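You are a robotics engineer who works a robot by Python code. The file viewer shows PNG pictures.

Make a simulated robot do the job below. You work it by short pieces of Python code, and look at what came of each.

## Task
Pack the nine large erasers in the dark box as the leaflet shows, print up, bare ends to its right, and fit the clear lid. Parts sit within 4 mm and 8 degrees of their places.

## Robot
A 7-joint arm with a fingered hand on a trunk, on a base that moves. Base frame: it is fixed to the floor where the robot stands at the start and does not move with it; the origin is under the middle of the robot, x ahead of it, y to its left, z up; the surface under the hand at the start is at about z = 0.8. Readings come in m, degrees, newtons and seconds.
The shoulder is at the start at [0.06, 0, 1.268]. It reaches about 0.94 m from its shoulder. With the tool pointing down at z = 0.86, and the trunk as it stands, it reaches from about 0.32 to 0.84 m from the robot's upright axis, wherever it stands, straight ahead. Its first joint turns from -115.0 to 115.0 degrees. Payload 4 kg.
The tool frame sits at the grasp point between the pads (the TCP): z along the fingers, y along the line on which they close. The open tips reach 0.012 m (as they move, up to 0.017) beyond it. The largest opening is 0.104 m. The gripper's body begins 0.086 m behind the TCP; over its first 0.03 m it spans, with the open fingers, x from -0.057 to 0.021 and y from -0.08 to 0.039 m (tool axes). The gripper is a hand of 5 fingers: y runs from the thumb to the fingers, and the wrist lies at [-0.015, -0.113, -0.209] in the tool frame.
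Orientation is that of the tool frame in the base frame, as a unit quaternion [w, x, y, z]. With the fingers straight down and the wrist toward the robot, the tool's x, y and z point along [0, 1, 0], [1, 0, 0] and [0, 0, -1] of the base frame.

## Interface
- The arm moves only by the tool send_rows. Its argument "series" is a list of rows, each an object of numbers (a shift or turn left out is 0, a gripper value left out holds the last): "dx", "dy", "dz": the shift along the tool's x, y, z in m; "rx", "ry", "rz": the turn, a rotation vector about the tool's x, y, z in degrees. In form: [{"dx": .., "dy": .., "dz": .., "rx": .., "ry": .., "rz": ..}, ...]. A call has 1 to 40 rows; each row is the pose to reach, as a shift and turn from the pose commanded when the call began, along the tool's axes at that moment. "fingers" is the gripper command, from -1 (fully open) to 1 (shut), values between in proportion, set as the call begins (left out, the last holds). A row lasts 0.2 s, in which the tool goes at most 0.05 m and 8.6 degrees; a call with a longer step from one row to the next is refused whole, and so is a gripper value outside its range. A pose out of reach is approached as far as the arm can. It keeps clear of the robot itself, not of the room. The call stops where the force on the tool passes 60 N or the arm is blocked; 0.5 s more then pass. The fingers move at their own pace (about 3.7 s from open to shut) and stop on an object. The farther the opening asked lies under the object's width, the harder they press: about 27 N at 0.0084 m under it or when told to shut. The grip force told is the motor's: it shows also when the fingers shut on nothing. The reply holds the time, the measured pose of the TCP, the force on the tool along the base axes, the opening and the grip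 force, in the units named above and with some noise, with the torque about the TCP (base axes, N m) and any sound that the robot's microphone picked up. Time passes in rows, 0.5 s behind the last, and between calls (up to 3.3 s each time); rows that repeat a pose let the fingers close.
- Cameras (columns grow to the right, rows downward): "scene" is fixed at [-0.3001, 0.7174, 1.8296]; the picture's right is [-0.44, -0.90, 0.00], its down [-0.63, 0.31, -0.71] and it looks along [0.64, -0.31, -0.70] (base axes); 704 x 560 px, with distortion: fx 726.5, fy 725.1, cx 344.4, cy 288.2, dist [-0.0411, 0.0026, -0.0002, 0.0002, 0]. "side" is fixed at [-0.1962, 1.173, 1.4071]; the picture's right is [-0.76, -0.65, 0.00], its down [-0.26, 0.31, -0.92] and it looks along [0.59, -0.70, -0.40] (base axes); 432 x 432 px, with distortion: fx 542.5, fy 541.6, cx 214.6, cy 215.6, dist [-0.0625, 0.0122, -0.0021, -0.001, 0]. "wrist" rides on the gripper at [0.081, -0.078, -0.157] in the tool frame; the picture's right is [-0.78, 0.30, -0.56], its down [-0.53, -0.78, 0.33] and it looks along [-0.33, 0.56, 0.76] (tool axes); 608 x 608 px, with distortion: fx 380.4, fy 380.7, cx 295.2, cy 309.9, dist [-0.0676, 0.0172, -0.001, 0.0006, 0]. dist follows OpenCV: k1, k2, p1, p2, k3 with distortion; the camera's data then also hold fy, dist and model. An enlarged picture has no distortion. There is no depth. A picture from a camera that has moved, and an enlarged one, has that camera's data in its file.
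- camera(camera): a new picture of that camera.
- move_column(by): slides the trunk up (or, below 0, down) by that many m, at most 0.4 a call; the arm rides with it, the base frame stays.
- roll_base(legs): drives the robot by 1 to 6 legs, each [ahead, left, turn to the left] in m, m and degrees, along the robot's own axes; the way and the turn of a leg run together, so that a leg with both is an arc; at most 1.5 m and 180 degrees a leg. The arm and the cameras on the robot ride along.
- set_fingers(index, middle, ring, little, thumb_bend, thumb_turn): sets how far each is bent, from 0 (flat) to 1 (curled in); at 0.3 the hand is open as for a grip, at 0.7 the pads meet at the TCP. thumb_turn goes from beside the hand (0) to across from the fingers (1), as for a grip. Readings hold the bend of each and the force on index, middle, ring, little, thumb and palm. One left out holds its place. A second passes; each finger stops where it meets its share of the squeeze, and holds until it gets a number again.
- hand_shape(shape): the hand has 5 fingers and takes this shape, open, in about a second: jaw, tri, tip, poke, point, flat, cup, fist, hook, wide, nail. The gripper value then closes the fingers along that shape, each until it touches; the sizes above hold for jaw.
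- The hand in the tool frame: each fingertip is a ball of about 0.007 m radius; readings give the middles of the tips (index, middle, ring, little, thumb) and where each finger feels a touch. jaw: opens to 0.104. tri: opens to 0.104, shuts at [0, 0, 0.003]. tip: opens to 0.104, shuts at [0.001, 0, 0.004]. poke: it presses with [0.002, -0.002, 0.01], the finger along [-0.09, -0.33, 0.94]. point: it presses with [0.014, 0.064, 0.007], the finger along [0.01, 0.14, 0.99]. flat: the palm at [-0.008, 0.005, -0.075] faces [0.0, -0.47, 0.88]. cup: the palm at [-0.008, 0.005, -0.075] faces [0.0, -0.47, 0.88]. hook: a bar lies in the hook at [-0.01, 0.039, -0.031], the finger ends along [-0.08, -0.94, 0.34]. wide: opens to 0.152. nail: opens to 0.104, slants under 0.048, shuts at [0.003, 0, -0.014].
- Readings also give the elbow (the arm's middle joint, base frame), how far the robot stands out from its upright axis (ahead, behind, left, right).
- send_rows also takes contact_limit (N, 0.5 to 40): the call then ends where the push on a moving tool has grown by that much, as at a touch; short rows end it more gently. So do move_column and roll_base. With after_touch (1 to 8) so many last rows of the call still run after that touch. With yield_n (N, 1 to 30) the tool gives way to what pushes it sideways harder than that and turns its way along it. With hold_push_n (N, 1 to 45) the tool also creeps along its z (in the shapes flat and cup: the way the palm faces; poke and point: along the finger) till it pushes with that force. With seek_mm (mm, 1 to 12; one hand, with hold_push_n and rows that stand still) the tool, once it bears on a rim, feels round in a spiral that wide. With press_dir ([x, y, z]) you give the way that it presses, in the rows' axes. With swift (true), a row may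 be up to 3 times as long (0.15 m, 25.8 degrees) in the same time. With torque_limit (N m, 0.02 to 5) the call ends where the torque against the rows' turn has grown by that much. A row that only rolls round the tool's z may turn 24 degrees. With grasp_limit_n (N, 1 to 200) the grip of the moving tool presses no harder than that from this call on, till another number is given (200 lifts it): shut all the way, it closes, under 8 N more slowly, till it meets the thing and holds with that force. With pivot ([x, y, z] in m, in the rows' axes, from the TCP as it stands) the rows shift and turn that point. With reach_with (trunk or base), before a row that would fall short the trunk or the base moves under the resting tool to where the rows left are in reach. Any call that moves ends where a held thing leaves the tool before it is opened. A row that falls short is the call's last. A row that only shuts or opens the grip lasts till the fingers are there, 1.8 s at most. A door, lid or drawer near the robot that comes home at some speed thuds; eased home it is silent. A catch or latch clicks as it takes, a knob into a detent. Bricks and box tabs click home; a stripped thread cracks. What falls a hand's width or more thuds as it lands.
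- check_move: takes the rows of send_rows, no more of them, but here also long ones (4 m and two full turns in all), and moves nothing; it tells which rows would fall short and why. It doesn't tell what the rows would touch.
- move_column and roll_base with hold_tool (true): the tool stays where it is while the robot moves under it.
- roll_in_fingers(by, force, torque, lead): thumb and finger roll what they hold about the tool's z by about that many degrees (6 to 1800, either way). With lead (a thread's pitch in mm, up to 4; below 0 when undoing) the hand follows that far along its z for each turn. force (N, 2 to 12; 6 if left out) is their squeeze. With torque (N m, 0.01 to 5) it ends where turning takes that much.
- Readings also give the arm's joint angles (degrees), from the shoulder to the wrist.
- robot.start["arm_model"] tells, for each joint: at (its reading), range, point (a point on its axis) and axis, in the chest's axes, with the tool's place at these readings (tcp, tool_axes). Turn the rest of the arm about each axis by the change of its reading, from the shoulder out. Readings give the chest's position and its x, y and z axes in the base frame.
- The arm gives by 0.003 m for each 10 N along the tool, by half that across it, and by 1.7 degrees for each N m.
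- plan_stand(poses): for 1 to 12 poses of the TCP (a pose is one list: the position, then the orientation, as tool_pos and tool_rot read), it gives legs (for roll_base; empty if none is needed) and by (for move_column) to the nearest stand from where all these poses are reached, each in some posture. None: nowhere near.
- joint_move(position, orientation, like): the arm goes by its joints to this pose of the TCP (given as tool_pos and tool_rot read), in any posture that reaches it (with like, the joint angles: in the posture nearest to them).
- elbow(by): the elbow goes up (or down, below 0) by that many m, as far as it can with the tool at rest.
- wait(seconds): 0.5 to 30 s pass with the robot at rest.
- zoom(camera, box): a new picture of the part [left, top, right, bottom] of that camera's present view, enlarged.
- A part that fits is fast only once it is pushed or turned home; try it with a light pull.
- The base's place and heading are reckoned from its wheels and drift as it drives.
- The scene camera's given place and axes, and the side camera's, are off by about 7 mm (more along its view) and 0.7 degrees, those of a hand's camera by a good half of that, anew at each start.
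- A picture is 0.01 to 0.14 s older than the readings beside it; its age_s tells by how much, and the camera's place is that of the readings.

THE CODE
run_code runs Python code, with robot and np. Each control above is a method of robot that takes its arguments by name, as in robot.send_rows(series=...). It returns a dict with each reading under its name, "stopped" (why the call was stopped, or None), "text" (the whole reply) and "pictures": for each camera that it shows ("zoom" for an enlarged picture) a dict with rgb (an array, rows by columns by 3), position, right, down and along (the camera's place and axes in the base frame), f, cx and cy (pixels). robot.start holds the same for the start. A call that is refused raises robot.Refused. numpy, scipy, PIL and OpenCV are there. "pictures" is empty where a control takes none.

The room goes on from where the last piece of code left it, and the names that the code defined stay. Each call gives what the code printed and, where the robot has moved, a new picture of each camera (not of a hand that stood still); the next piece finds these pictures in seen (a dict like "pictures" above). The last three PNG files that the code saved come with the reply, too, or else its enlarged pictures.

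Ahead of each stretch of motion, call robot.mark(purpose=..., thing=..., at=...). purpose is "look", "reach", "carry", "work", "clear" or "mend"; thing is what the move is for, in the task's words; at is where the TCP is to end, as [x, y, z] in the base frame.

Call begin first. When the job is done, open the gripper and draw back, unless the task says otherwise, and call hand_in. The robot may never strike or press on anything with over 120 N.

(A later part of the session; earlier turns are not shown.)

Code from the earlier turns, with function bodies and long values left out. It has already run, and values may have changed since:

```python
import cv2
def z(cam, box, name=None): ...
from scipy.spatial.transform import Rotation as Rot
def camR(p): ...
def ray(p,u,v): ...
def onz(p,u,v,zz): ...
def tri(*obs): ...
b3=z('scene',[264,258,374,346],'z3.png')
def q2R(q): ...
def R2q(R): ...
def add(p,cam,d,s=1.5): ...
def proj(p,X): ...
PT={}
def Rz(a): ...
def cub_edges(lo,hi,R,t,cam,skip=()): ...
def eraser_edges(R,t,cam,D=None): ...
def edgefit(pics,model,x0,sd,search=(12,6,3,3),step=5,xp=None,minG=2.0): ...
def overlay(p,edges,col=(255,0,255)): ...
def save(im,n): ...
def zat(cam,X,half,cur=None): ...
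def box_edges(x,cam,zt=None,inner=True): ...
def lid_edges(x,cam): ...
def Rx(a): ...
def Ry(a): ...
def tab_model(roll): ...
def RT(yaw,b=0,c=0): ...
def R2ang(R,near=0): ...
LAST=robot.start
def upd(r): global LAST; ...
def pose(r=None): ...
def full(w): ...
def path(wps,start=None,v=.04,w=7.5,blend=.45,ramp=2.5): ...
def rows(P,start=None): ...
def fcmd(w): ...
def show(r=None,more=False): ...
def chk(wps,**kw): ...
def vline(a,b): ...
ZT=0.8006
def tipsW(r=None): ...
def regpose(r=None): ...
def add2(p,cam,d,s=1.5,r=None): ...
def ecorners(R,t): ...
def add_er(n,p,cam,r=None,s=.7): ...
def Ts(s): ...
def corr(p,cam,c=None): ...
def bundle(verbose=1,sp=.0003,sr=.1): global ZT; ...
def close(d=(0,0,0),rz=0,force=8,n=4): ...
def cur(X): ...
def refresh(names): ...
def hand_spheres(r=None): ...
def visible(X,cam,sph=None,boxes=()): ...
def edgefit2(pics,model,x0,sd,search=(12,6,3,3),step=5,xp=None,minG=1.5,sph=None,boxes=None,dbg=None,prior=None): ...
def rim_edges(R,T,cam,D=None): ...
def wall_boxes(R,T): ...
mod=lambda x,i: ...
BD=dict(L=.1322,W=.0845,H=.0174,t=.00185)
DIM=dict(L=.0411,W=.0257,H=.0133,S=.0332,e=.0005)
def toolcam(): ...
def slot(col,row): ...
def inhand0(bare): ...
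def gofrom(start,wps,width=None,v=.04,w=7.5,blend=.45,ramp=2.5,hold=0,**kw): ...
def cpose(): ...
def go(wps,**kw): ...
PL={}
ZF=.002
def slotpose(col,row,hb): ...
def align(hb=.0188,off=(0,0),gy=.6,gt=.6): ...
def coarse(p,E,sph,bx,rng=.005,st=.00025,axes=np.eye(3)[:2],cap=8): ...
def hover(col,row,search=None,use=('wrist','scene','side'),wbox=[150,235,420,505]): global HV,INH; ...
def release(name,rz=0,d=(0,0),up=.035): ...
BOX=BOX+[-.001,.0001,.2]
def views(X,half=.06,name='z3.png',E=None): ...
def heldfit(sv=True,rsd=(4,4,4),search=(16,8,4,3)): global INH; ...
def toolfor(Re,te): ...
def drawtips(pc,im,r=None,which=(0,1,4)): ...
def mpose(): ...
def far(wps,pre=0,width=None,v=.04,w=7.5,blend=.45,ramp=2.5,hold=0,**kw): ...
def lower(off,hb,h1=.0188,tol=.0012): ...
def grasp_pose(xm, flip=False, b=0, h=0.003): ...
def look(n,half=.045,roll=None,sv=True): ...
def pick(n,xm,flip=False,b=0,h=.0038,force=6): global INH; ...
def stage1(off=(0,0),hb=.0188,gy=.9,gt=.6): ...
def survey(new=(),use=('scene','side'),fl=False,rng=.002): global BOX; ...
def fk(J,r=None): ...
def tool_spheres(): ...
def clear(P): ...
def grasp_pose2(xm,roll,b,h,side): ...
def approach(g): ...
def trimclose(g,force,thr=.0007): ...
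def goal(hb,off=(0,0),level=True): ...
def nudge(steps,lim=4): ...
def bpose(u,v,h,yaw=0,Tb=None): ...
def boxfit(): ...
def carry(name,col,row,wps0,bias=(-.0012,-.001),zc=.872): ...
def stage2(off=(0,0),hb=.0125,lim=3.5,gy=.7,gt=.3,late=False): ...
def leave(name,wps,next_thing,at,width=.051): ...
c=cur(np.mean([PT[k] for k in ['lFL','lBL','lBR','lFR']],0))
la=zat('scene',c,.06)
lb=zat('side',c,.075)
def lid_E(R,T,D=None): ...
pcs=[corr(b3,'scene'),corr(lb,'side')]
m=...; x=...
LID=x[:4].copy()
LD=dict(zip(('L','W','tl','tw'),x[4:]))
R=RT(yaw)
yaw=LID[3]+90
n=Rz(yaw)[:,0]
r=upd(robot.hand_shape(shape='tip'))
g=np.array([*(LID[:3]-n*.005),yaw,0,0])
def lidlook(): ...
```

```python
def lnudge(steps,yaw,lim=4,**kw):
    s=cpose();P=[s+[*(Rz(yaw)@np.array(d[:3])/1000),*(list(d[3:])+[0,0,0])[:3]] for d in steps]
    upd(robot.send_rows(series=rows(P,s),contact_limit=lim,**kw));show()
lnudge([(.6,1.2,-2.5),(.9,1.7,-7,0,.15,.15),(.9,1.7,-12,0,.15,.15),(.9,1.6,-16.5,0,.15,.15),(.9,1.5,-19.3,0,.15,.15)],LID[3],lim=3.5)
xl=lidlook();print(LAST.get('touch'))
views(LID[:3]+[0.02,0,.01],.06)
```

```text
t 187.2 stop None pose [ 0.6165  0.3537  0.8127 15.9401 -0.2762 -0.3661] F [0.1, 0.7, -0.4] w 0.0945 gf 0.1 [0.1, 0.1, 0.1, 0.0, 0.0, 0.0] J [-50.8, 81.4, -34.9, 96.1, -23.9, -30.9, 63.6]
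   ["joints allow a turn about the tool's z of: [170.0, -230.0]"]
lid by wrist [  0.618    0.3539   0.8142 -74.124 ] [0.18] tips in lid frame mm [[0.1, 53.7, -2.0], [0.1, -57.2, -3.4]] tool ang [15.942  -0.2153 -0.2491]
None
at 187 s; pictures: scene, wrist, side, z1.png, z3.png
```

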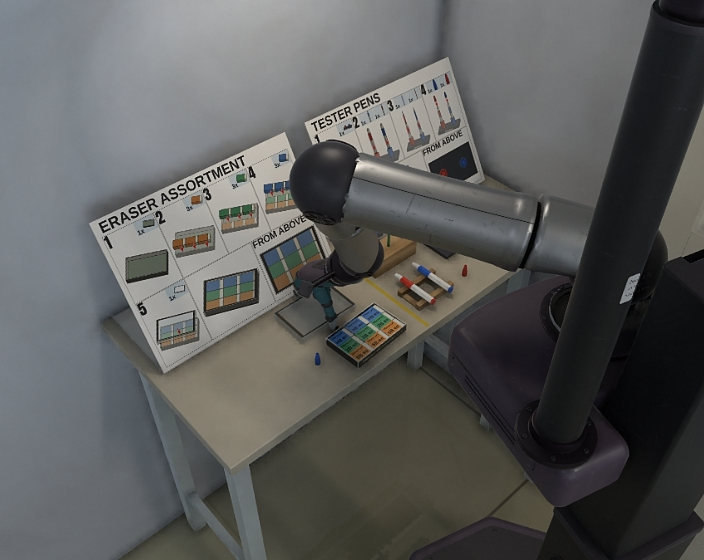

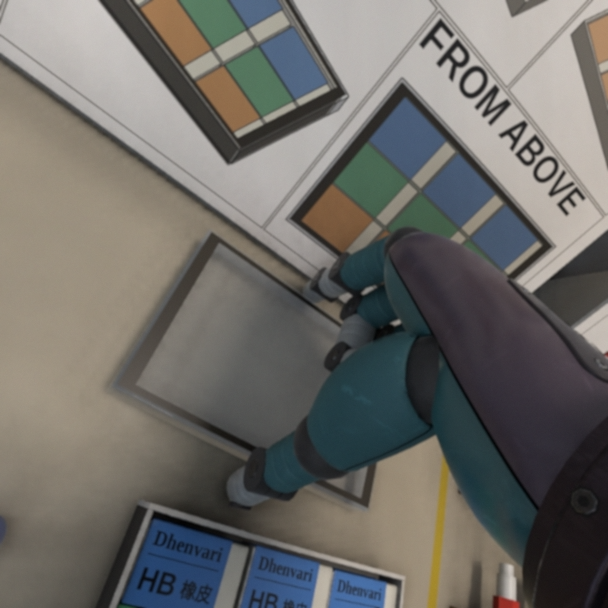

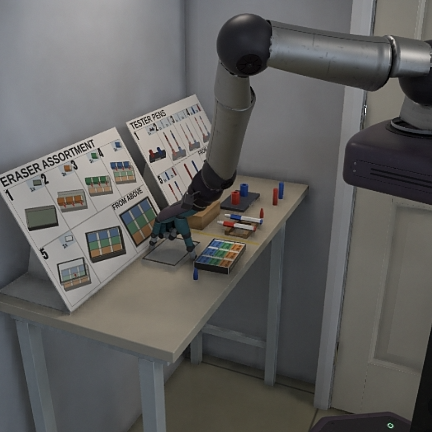

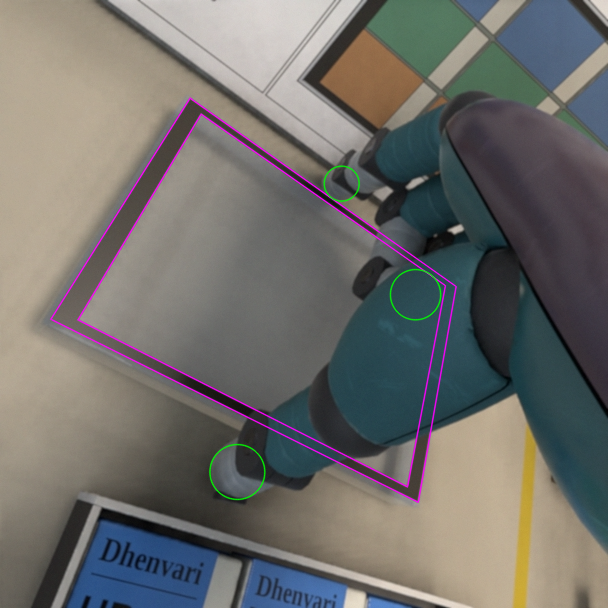

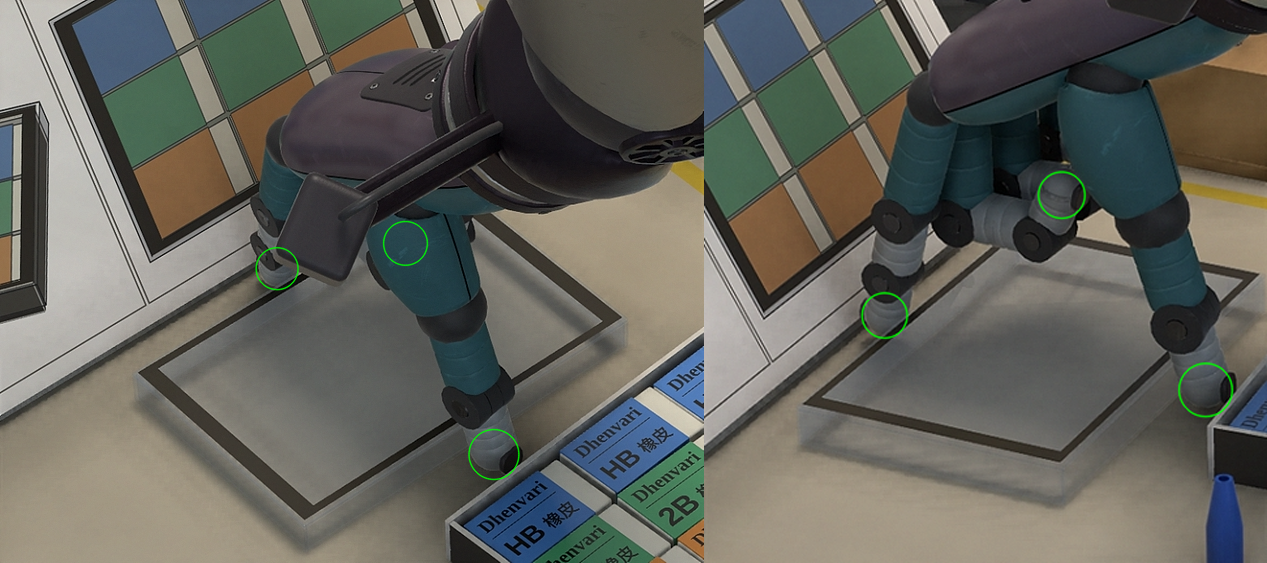

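```python
close((0,0,.0005),force=8,n=3)
assert min(LAST['finger forces'][0],LAST['finger forces'][4])>3
LID=xl.copy();LID[:2]-=.002*n[:2];xl=lidlook();P,R=toolcam()
LH=(R.T@Rz(xl[3]),R.T@(xl[:3]-P));HL=.0131
Rb=Rz(BOX[2]);R=Rb@LH[0].T;g=np.array([*(np.array([BOX[0]-.001,BOX[1],ZT+BD['H']+HL+.006])-R@LH[1]),*R2ang(R,20)]);p=mpose();print(g)
robot.mark(purpose='carry',thing='clear lid',at=[float(g[0]),float(g[1]),float(g[2]-.018)])
far([p+[-.001,0,.04,0,0,0],g+[0,0,.015,0,0,0],g],v=.02,hold=2)
def lidhover(use=('wrist','scene','side'),rng=.005):
    global LH,LV
    P,R=toolcam();Rl,tl=R@LH[0],P+R@LH[1];Rb=Rz(BOX[2]);Tb=np.array([*BOX[:2],ZT]);sph=np.vstack([hand_spheres(),[[*(P+R@s[:3]),s[3]] for s in tool_spheres()[-6:]]])
    raw={'wrist':zat('wrist',tl,.095),'scene':zat('scene',(Tb+tl)/2,.07),'side':zat('side',(Tb+tl)/2,.075)};pcs=[corr(raw[c],c) for c in use];pw=pcs[0]
    rv=lambda a:Rot.from_rotvec(a,degrees=True).as_matrix()
    y,s,m=edgefit2([pw],lambda y,i:lid_E(Rl@rv(y[3:]),tl+y[:3]),[0]*6,[.002,.002,.001,2,3,2],search=(12,6,3),sph=sph)
    Rl,tl=Rl@rv(y[3:]),tl+y[:3]
    def border(Rl,tl):
        L,W,a,b=[LD[k] for k in('L','W','tl','tw')]
        return [(Rl,tl+Rl@[s*(L-a)/2,0,0],np.array([a/2+.0008,W/2,.0003])) for s in(-1,1)]+[(Rl,tl+Rl@[0,s*(W-b)/2,0],np.array([L/2,b/2+.0008,.0003])) for s in(-1,1)]
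    def others(R_,T_,cam,w=.5):
        return [(a,b,v and min(a[2],b[2])>T_[2]+.011,ww*w) for e in PL.values() for a,b,v,ww in eraser_edges(R_@Rz(e[2]),T_+R_@[e[0],e[1],ZF+DIM['H']/2],cam)]
    offs=[]
    for i,p in enumerate(pcs):
        o,s1=coarse(p,rim_edges(Rb,Tb,p['position'])+others(Rb,Tb,p['position']),sph,wall_boxes(Rb,Tb)+border(Rl,tl),rng=rng if i==0 else .003);offs+=[*o,0]
    offs=np.array(offs);Rrel=Rb.T@Rl;trel=Rb.T@(tl-Tb-offs[:3])
    OT=[[e for e in others(np.eye(3),np.zeros(3),Rb.T@(p['position']-Tb),.25) if e[2] and e[3]>.2] if i==0 else [] for i,p in enumerate(pcs)]
    def frames(x,i):
        o=x[6+4*i:10+4*i];R_=Rz(BOX[2]+o[3]);T_=Tb+o[:3]
        return R_,T_,R_@rv(x[3:6])@Rrel,T_+R_@x[:3]
    def mod(x,i):
        R_,T_,Re_,te_=frames(x,i);return rim_edges(R_,T_,pcs[i]['position'])+lid_E(Re_,te_)+[(R_@a+T_,R_@b+T_,v,w) for a,b,v,w in OT[i]]
    def bxs(x,i):
        R_,T_,Re_,te_=frames(x,i);return wall_boxes(R_,T_)+border(Re_,te_)
    x,s,m=edgefit2(pcs,mod,[*trel,0,0,0,*offs],[.003]*3+[2]*3+[.0015,.0015,.0007,.3]*len(pcs),search=(3,3,2),sph=sph,boxes=bxs)
    R_,T_,Re_,te_=frames(x,0);LH=(R.T@Re_,R.T@(te_-P));rel=Rot.from_matrix(R_.T@Re_).as_rotvec(degrees=True)
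    print('LID OFF mm',np.round(x[:2]*1000,2),'skirt over rim',round((x[2]-HL-BD['H'])*1000,2),'top over table',round(x[2]*1000,2),'rot',np.round(rel,2),'res',m,'wrist only',np.round(trel*1000,2),'sd',np.round(s[:3]*1000,2))
    print('   cam offs',np.round(x[6:].reshape(-1,4)*[1e3,1e3,1e3,1],2).tolist(),'in hand',np.round(LH[1]*1000,2))
    LV=dict(P=P,R=R,Rb=R_,Tb=T_,off=x[:2],rel=rel,h=x[2],raw=raw)
    ims=[overlay(p,[e[:4] for e in mod(x,i)[:20]]) for i,p in enumerate(pcs)]
    save(ims[0],'z1.png')
    rs=lambda im:cv2.resize(im,(int(im.shape[1]*563/im.shape[0]),563),interpolation=cv2.INTER_CUBIC)
    save(np.hstack([rs(im) for im in ims[1:]]),'z2.png');save(np.hstack([rs(overlay(raw[c],[])) for c in('wrist','side')]),'z3.png')
lidhover()
```

```text
t 188.8 stop None pose [ 0.6163  0.3531  0.8124 15.9401 -0.2762 -0.3661] F [0.7, 0.3, 0.5] w 0.0872 gf 7.8 [7.1, 0.0, 0.0, 0.0, 7.5, 0.0] J [-50.8, 81.6, -34.9, 96.1, -23.8, -31.0, 63.5]
   ['mean force: [-0.35, -0.16, 0.59]', 'touch: [[0.0013, 0.0434, 0.0024], -, -, -, [-0.0002, -0.0448, 0.0003]]', "joints allow a turn about the tool's z of: [170.0, -220.0]"]
[[  1.   49.8   3.6]
 [ -9.7  -3.2 -56.3]
 [  0.  -50.8   2.7]]
lid by wrist [  0.615    0.3505   0.8143 -74.1039] [0.17] tips in lid frame mm [[-1.1, 50.5, -4.9], [-0.1, -50.1, -4.5]] tool ang [15.9129 -0.2389 -0.2712]
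[ 0.5182  0.2915  0.8361 19.947  -0.2389 -0.2712]
t 191.8 stop None pose [ 0.5176  0.2938  0.8371 19.6969 -0.0937  0.0659] F [-0.2, 0.0, -0.7] w 0.0873 gf 7.8 [7.1, 0.0, 0.0, 0.1, 7.1, 0.0] J [-55.4, 80.0, -36.8, 117.8, -18.4, -49.9, 55.2]
   ['mean force: [0.01, 0.04, -0.39]', 'touch: [[0.0009, 0.0435, 0.0018], -, -, -, [-0.0001, -0.0452, 0.0007]]', "joints allow a turn about the tool's z of: [220.0, -160.0]"]
   rows 13 err [-1.63  1.8   1.22 -0.23  0.13  0.39]
LID OFF mm [-1.54  0.36] skirt over rim 7.42 top over table 37.92 rot [-0.43  0.03 -0.25] res [0.31, 0.19, 0.18] wrist only [-1.58  0.13 37.91] sd [0.22 0.15 0.23]
   cam offs [[-3.41, -0.29, -0.19, 0.02], [-0.17, 0.09, 0.38, 0.02], [0.34, -0.21, -0.01, 0.03]] in hand [-0.08 -0.64 -1.4 ]
at 192 s; pictures: scene, wrist, side, z1.png, z2.png, z3.png
```

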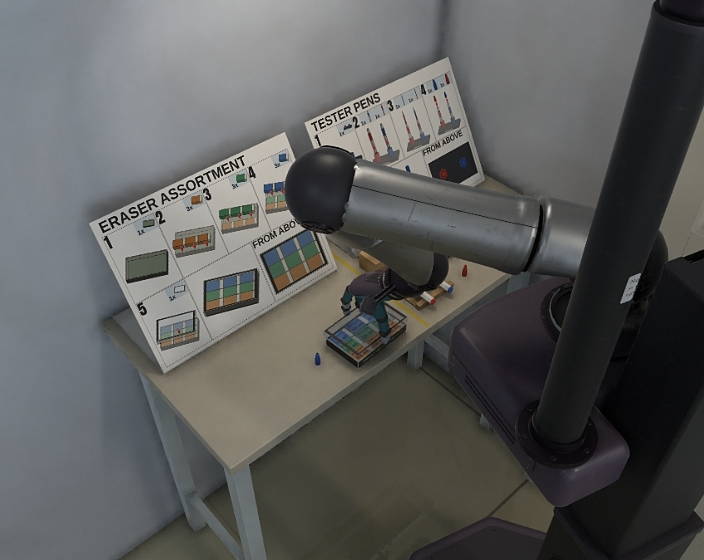

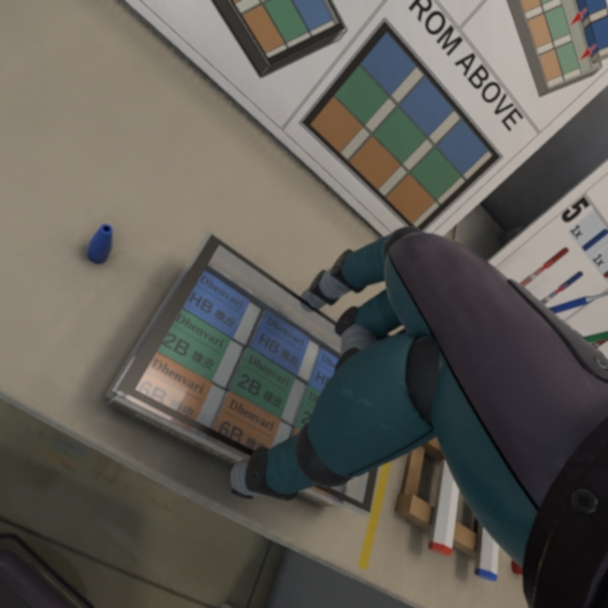

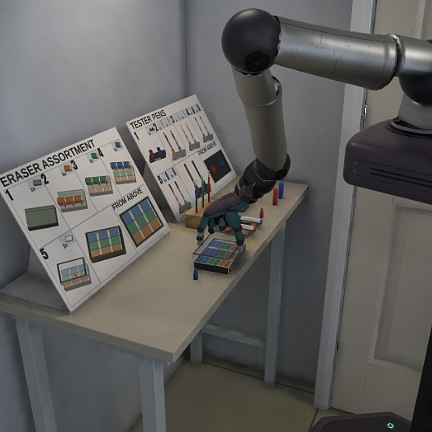

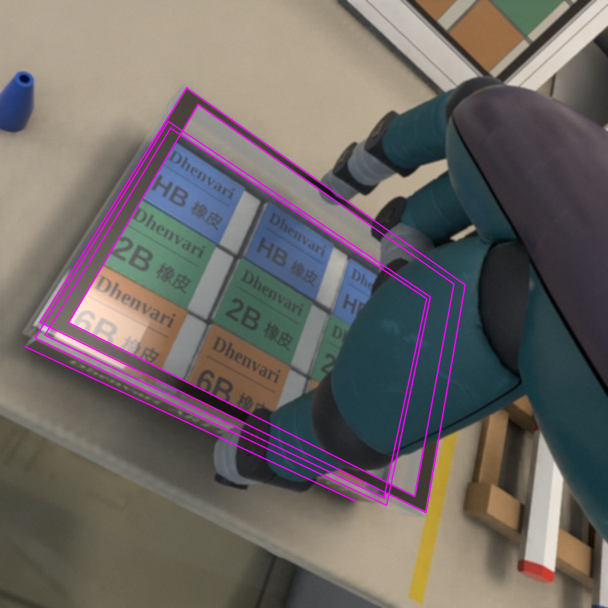

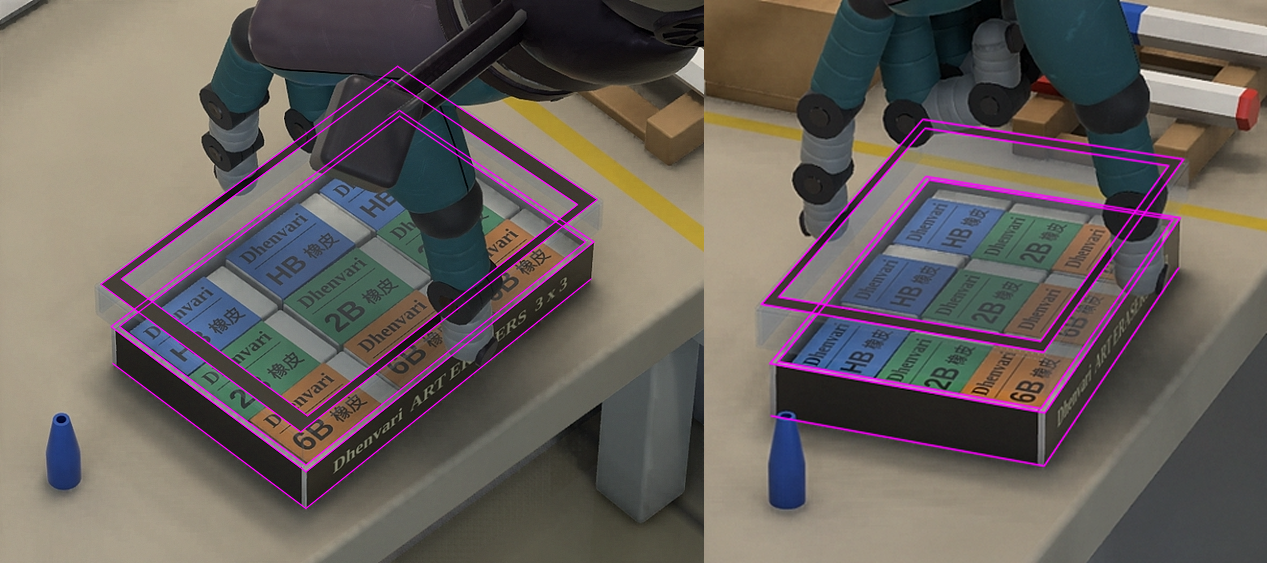

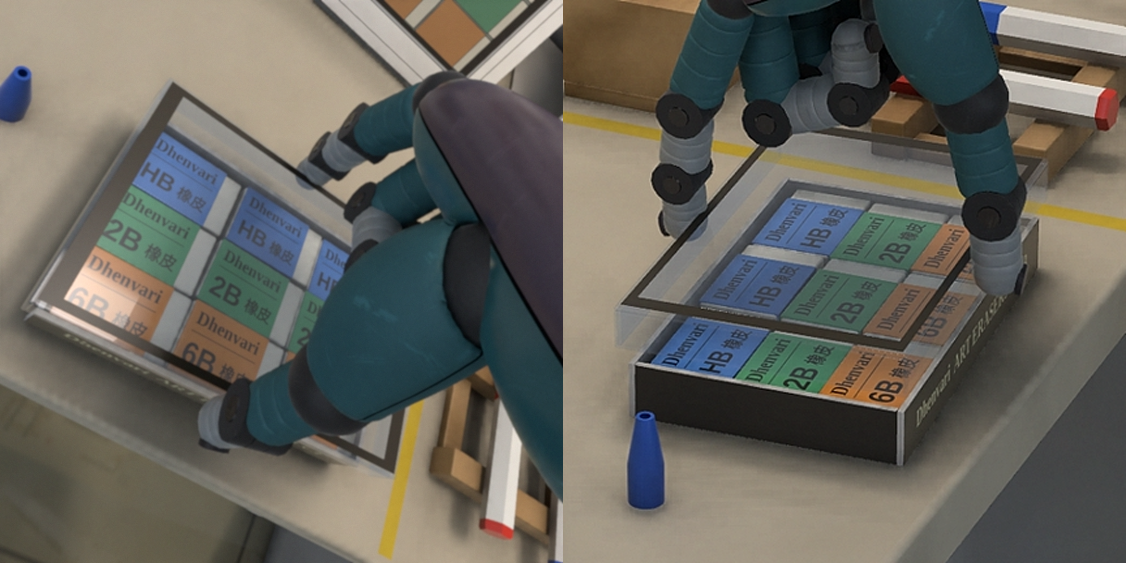

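```python
def lidgoal(h,off=(0,0),gain=.9):
    s=cpose();R=LV['Rb']@LH[0].T;ang=s[3:]+(R2ang(R,20)-s[3:])*gain
    return s,np.array([*(LV['Tb']+LV['Rb']@[*off,h]-RT(*ang)@LH[1]),*ang])
s,g=lidgoal(BD['H']+HL+.0013);m=s+(g-s)*.9;m[2]=(s[2]+g[2])/2
upd(robot.send_rows(series=rows([m,g,g],s),contact_limit=4));show()
lidhover()
```

```text
t 192.6 stop None pose [ 0.5168  0.2919  0.8305 20.3636 -0.0736 -0.5071] F [-0.3, 0.1, -0.6] w 0.0873 gf 8.0 [7.1, 0.0, 0.0, 0.1, 7.1, 0.0] J [-55.2, 81.5, -36.6, 117.3, -17.1, -51.3, 54.3]
   ['touch: [[0.001, 0.0441, 0.0018], -, -, -, [0.0001, -0.045, 0.0007]]', "joints allow a turn about the tool's z of: [220.0, -150.0]"]
LID OFF mm [-0.73  0.07] skirt over rim 1.62 top over table 32.12 rot [0.16 0.   0.25] res [0.36, 0.18, 0.23] wrist only [-0.31  0.35 31.18] sd [0.23 0.18 0.26]
   cam offs [[-1.84, -0.79, -0.86, -0.04], [-0.08, 0.08, 0.24, -0.0], [0.02, 0.27, 0.15, 0.01]] in hand [-0.05 -0.77 -1.61]
at 193 s; pictures: scene, wrist, side, z1.png, z2.png, z3.png
```

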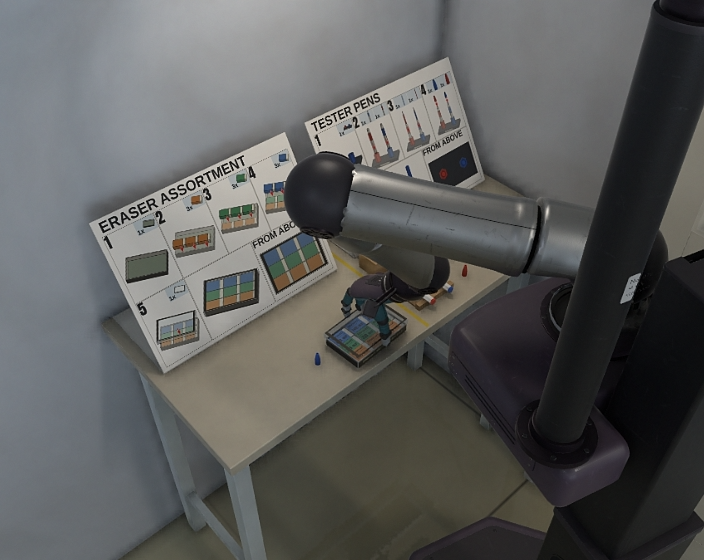

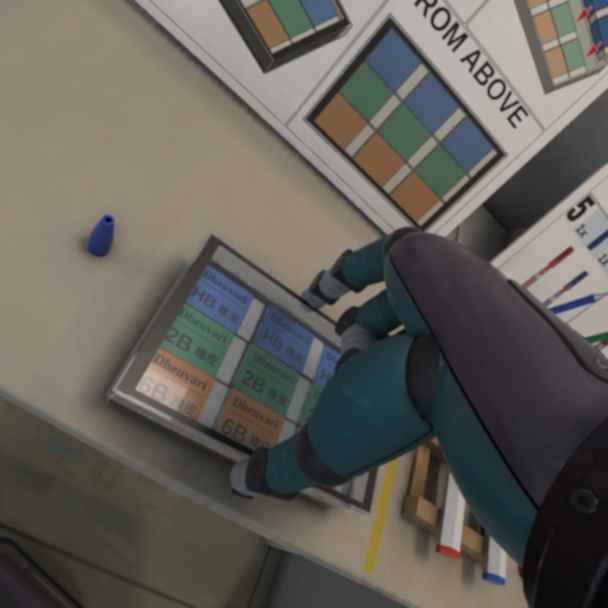

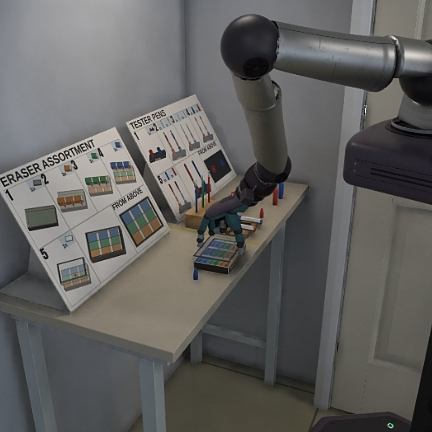

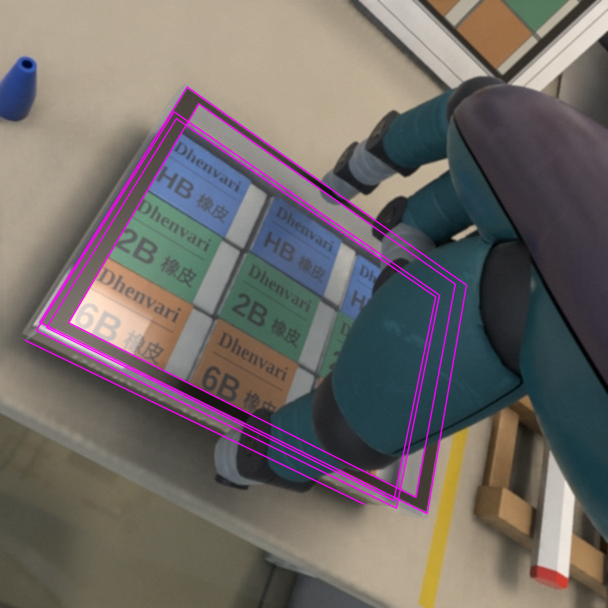

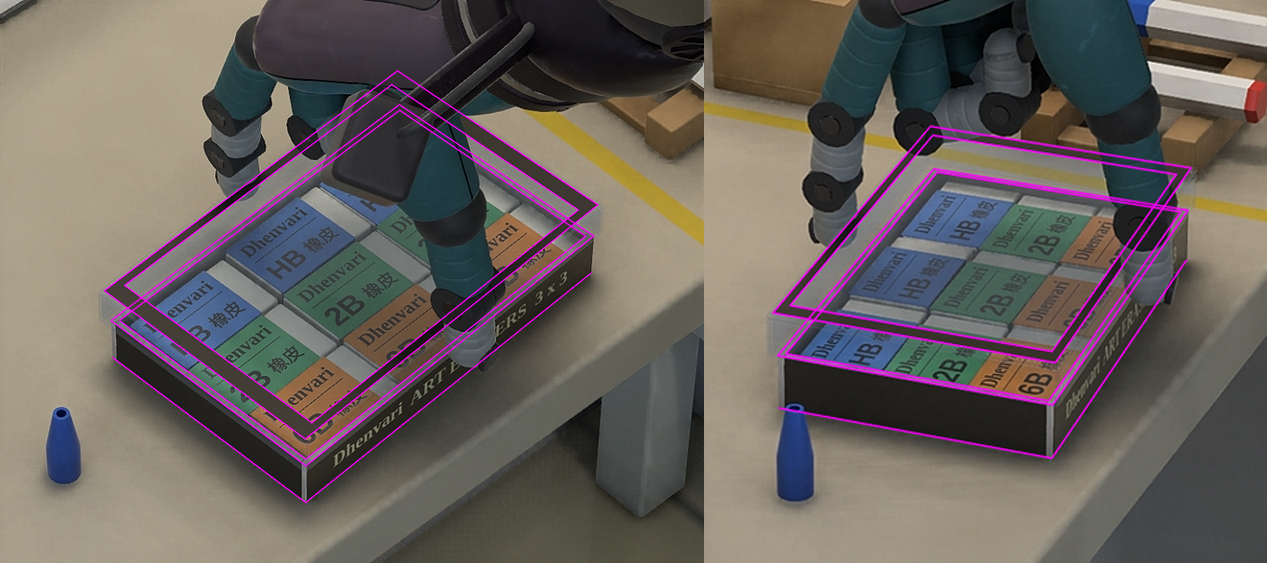

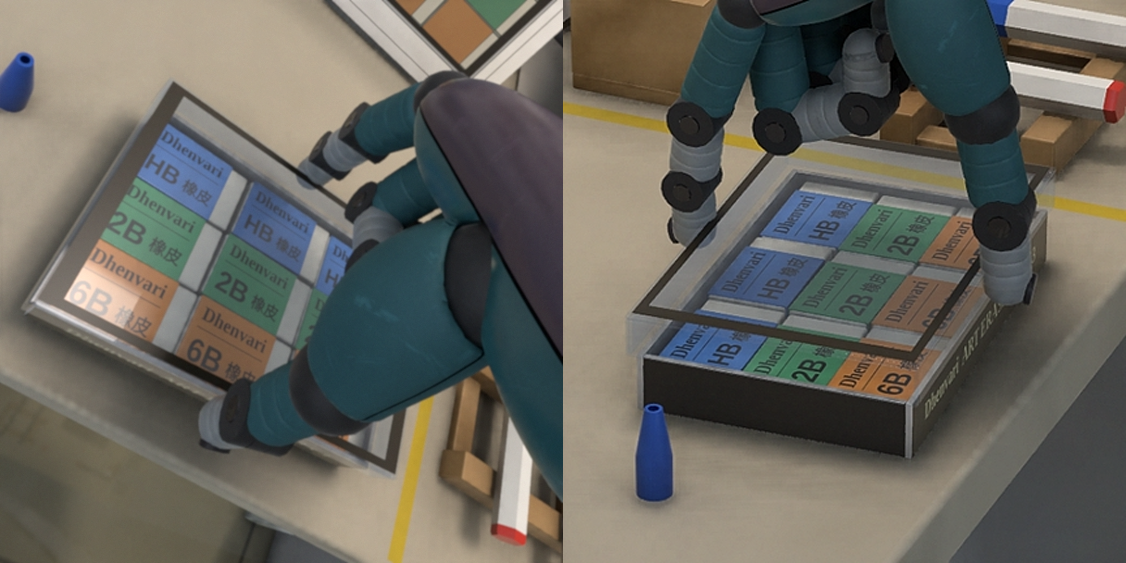

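```python
lnudge([(.6,-.05,-.3,-.2),(.6,-.05,-1,-.2),(.6,-.05,-2.2,-.2),(.6,-.05,-3.7,-.2),(.6,-.05,-5.2,-.2)],BOX[2],lim=3.5)
lidhover()
```

```text
t 194.3 stop None pose [ 0.5168  0.2911  0.825  19.7901  0.1495 -0.3852] F [0.8, 0.5, 0.1] w 0.0873 gf 8.5 [7.3, 0.0, 0.0, 0.1, 7.0, 0.0] J [-54.9, 82.4, -36.0, 116.6, -16.1, -51.2, 54.1]
   ['touch: [[0.0016, 0.0442, 0.0025], -, -, -, [0.0001, -0.0457, 0.0011]]', "joints allow a turn about the tool's z of: [220.0, -140.0]"]
LID OFF mm [ 1.11 -0.49] skirt over rim -5.51 top over table 24.99 rot [ 0.13  0.93 -0.22] res [0.27, 0.16, 0.17] wrist only [ 1.08 -0.96 24.94] sd [0.15 0.17 0.22]
   cam offs [[-1.88, -0.62, -0.27, -0.01], [-0.05, 0.19, 0.21, 0.0], [0.09, 0.17, -0.04, 0.04]] in hand [-0.24 -0.58 -1.32]
at 194 s; pictures: scene, wrist, side, z1.png, z2.png, z3.png
```

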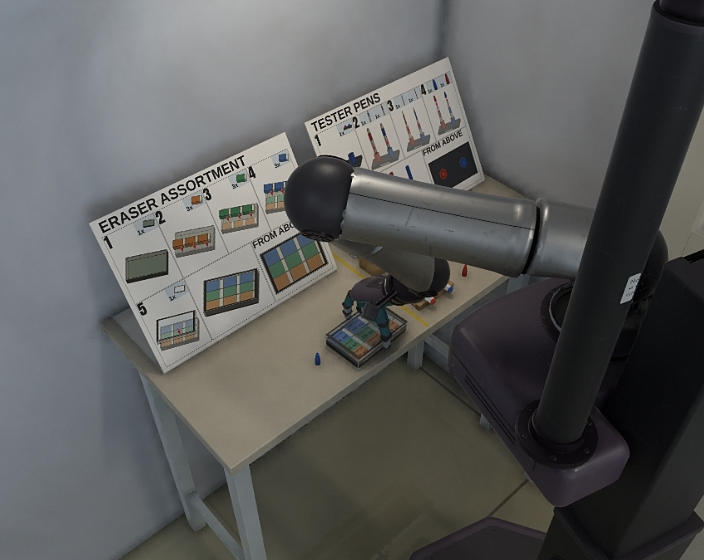

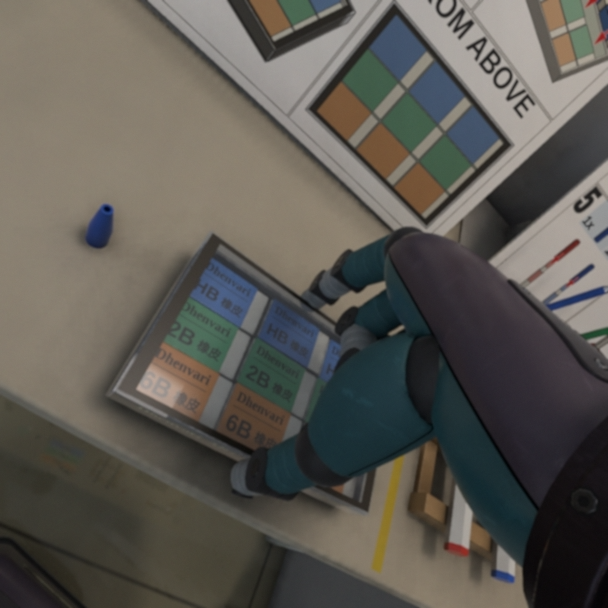

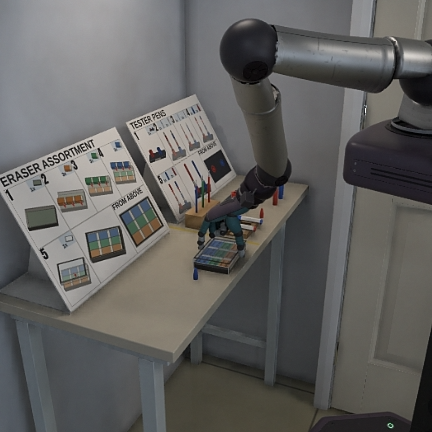

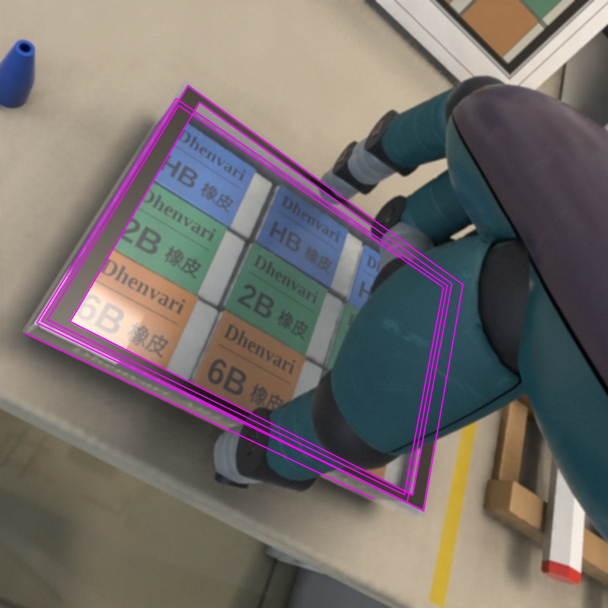

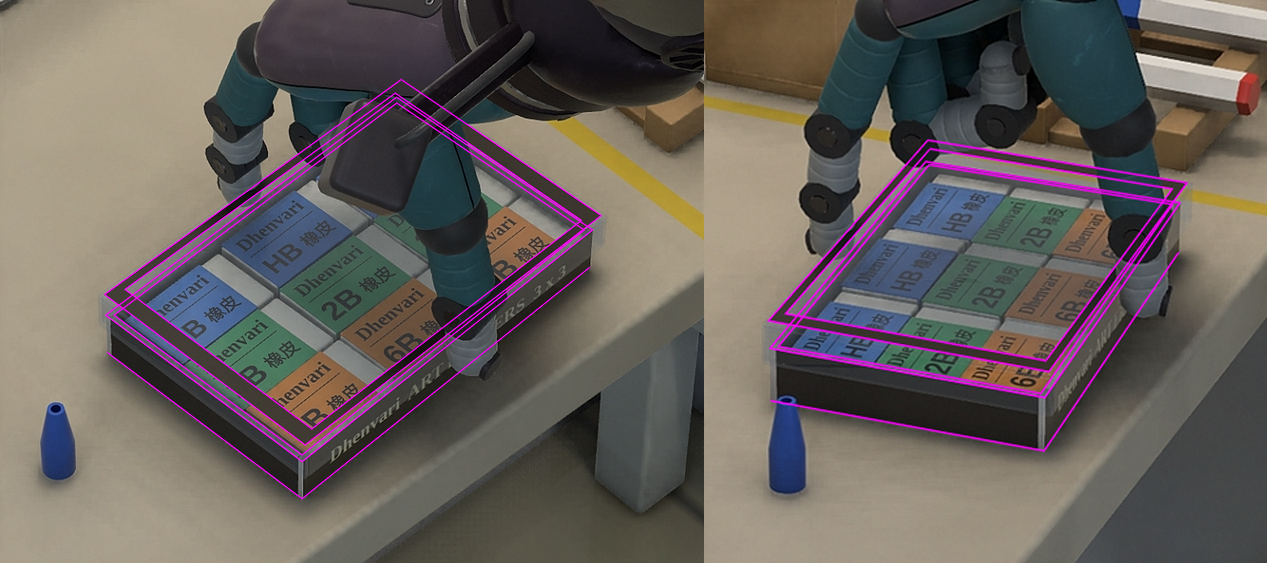

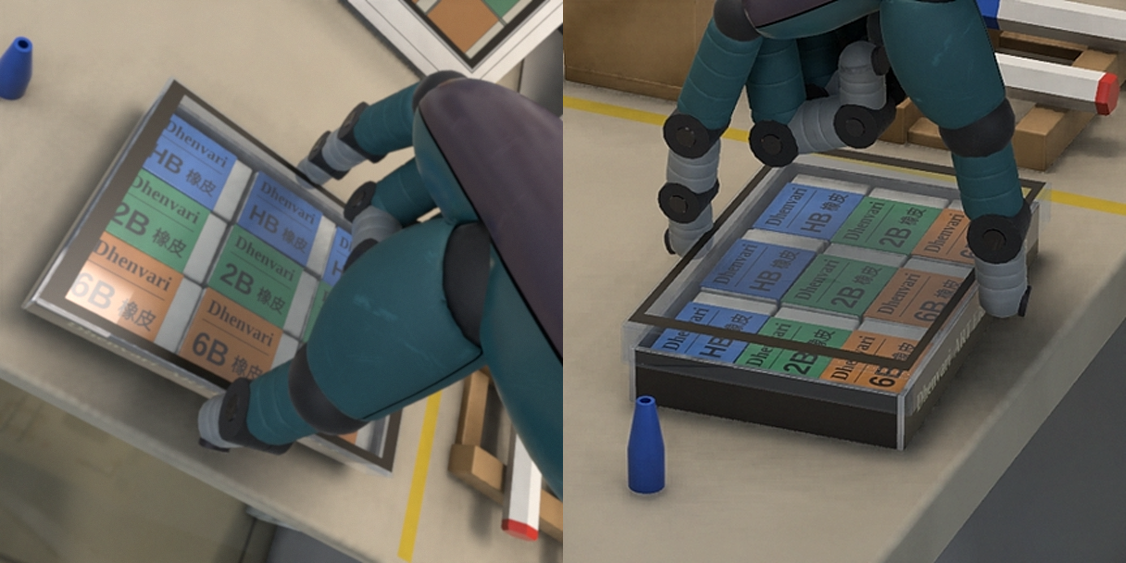

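```python
robot.mark(purpose='work',thing='clear lid, pressed home',at=[0.517,0.291,0.818])
lnudge([(-.5,.3,-1.2,.1,.3),(-.8,.4,-3,.1,.6),(-.8,.4,-4.8,.1,.6),(-.8,.4,-6.2,.1,.6),(-.8,.4,-7.3,.1,.6),(-.8,.4,-8.3,.1,.6)],BOX[2],lim=6)
print(LAST['text'][:900])
lidhover()
```

```text
t 195.7 stop None pose [ 0.5183  0.291   0.819  19.6943  0.8811 -0.3403] F [1.0, -0.6, 2.3] w 0.0872 gf 7.7 [7.4, 0.0, 0.0, 0.0, 7.2, 0.0] J [-56.1, 83.9, -36.3, 115.8, -14.9, -50.6, 54.7]
   ['touch: [[-0.0008, 0.0446, 0.0006], -, -, -, [-0.0002, -0.045, -0.0009]]', "joints allow a turn about the tool's z of: [220.0, -130.0]"]
t: 195.7
tool_pos: [0.5183, 0.291, 0.819]
tool_rot: [0.008, 0.576, 0.818, -0.002]
wrist_force: [1.0, -0.6, 2.3]
wrist_torque: [-0.03, 0.03, -0.02]
gripper_width: 0.0872
grasp_force: 7.7
shape: tip
bend: [0.37, 1.0, 1.0, 1.0, 0.36, 0.98]
finger forces: [7.4, 0.0, 0.0, 0.0, 7.2, 0.0]
fingertips: [[0.001, 0.0498, 0.0036], [-0.0089, -0.0017, -0.0593], [-0.0269, -0.0054, -0.0652], [-0.0369, -0.0057, -0.0704], [0.0, -0.0508, 0.0027]]
touch: [[-0.0008, 0.0446, 0.0006], -, -, -, [-0.0002, -0.045, -0.0009]]
joint angles: [-56.1, 83.9, -36.3, 115.8, -14.9, -50.6, 54.7]
elbow: [0.3297, 0.448, 1.2974]
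joints allow a turn about the tool's z of: [220.0, -130.0]
trunk travel left (down, up): [-0.839, 0.151]
robot x, y, heading: [0.0726, 0.16, -0.1]
stands out: [0.502, 0.276, 0.376, 0.276]
chest position: [0.0748, 0.1587, 1.2591]
chest axes: [[1.0, 0.0024, -0.0012], [-0.0024, 1.0, -0.0016], [0.0012, 0.0
LID OFF mm [ 0.24 -0.33] skirt over rim -10.57 top over table 19.93 rot [-0.26  0.07 -0.14] res [0.54, 0.29, 0.27] wrist only [ 0.49 -0.12 18.62] sd [0.28 0.31 0.28]
   cam offs [[-1.2, -0.21, -0.72, 0.05], [-0.25, 0.1, 0.01, 0.0], [-0.41, 0.81, -0.08, 0.02]] in hand [-0.23 -0.62 -1.99]
at 196 s; pictures: scene, wrist, side, z1.png, z2.png, z3.png
```

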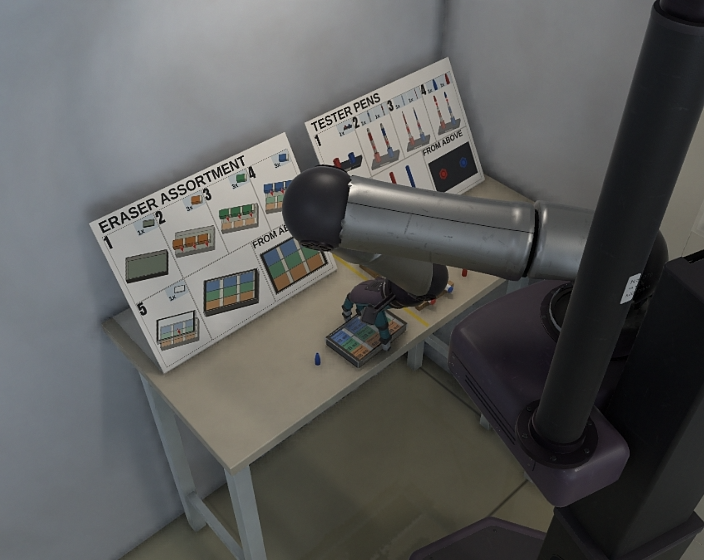

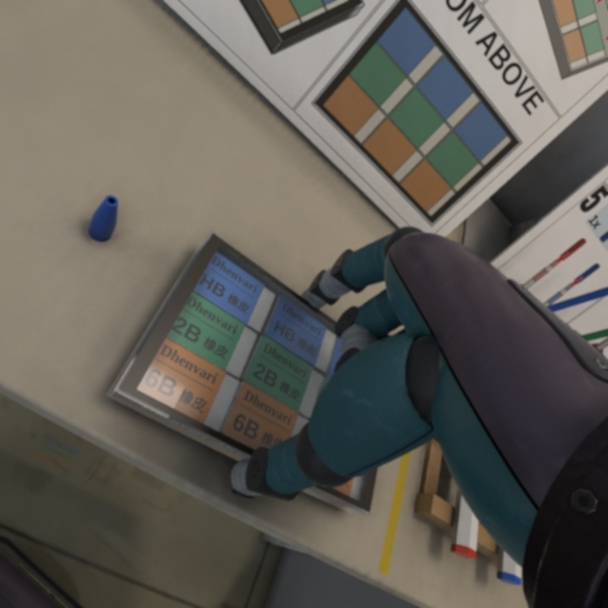

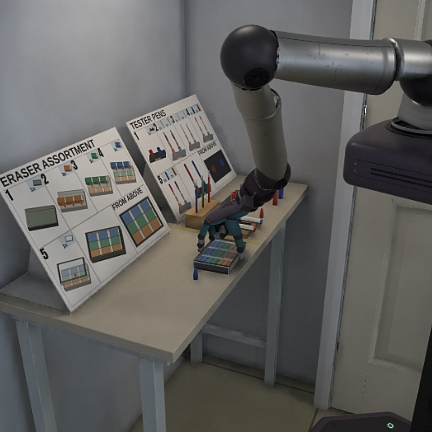

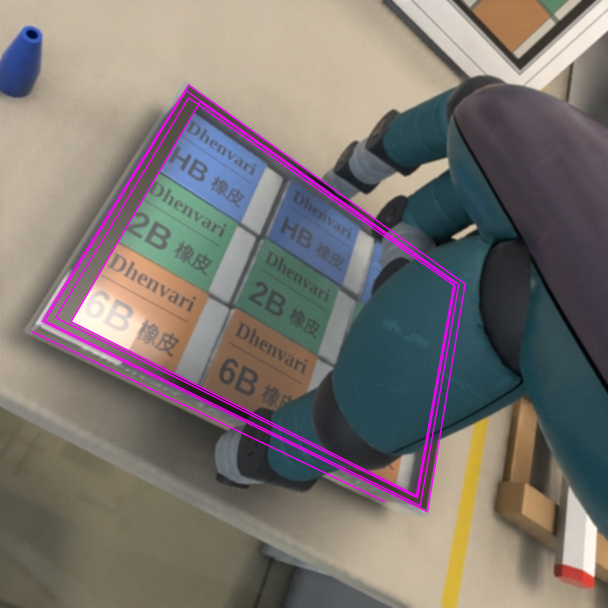

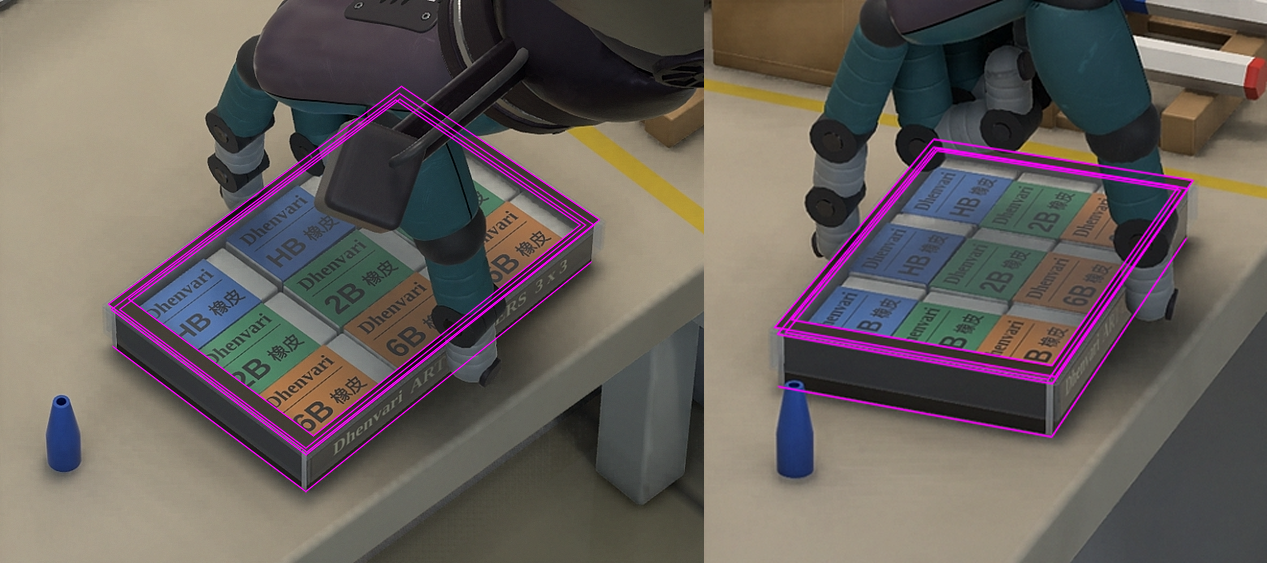

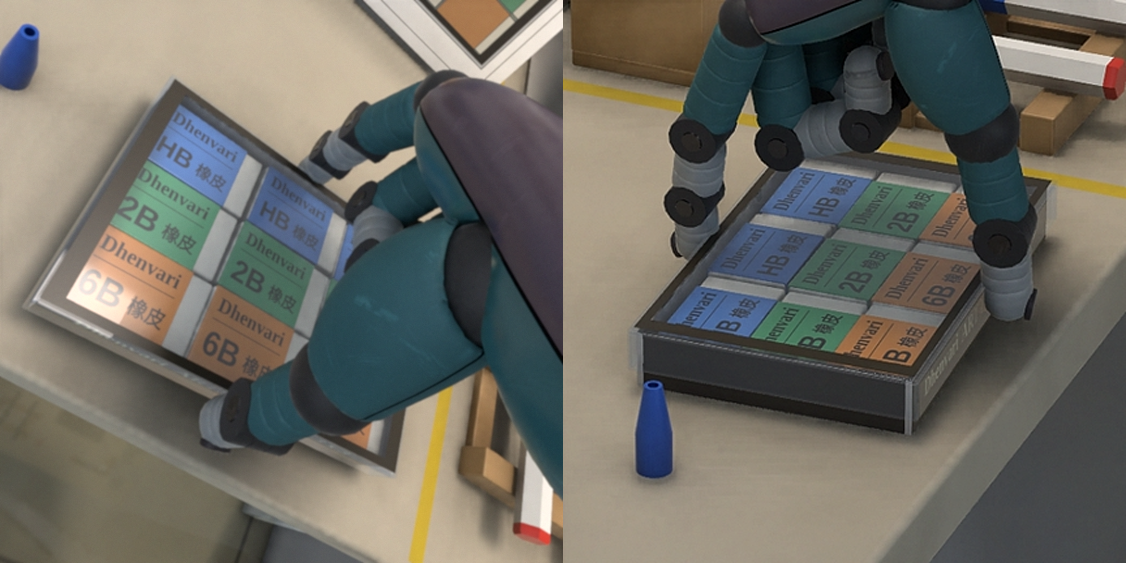

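```python
upd(robot.send_rows(series=[{}]*7,fingers=1,grasp_limit_n=16,hold_push_n=14));show()
print(LAST['text'])
lidhover()
```

```text
t 197.5 stop None pose [ 0.5186  0.2905  0.8161 19.6926  0.8428 -0.5935] F [-1.0, -0.7, 13.2] w 0.0862 gf 16.3 [14.7, 0.0, 0.1, 0.1, 15.4, 0.0] J [-55.9, 84.4, -36.1, 115.3, -14.5, -50.6, 54.5]
   ['mean force: [-0.14, -0.16, 10.45]', 'touch: [[-0.0005, 0.0438, 0.0003], -, -, -, [-0.0009, -0.046, -0.0015]]', "joints allow a turn about the tool's z of: [220.0, -130.0]"]
t: 197.5
tool_pos: [0.5186, 0.2905, 0.8161]
tool_rot: [0.009, 0.576, 0.818, 0.0]
wrist_force: [-1.0, -0.7, 13.2]
mean force: [-0.14, -0.16, 10.45]
wrist_torque: [-0.01, -0.03, -0.03]
gripper_width: 0.0862
grasp_force: 16.3
shape: tip
bend: [0.38, 1.0, 1.0, 1.0, 0.36, 0.99]
finger forces: [14.7, 0.0, 0.1, 0.1, 15.4, 0.0]
fingertips: [[0.0002, 0.048, 0.004], [-0.0091, -0.0021, -0.0587], [-0.0249, -0.0041, -0.0648], [-0.0369, -0.0057, -0.0704], [-0.0009, -0.0512, 0.0033]]
touch: [[-0.0005, 0.0438, 0.0003], -, -, -, [-0.0009, -0.046, -0.0015]]
joint angles: [-55.9, 84.4, -36.1, 115.3, -14.5, -50.6, 54.5]
elbow: [0.3274, 0.446, 1.294]
joints allow a turn about the tool's z of: [220.0, -130.0]
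trunk travel left (down, up): [-0.839, 0.151]
robot x, y, heading: [0.0726, 0.16, -0.1]
stands out: [0.502, 0.276, 0.375, 0.276]
chest position: [0.0729, 0.1593, 1.2588]
chest axes: [[1.0, 0.0025, -0.0004], [-0.0025, 1.0, -0.0015], [0.0004, 0.0015, 1.0]]
LID OFF mm [ 3.4  -2.49] skirt over rim -13.17 top over table 17.33 rot [-0.02 -0.22 -0.15] res [0.83, 0.63, 0.47] wrist only [ 3.57 -3.51 16.28] sd [0.14 0.18 0.22]
   cam offs [[-1.29, 3.91, 0.57, 0.01], [-2.35, 1.12, -0.06, -0.17], [2.63, 2.85, 0.07, 0.03]] in hand [-0.6  -1.02 -3.98]
at 197 s; pictures: scene, wrist, side, z1.png, z2.png, z3.png
```

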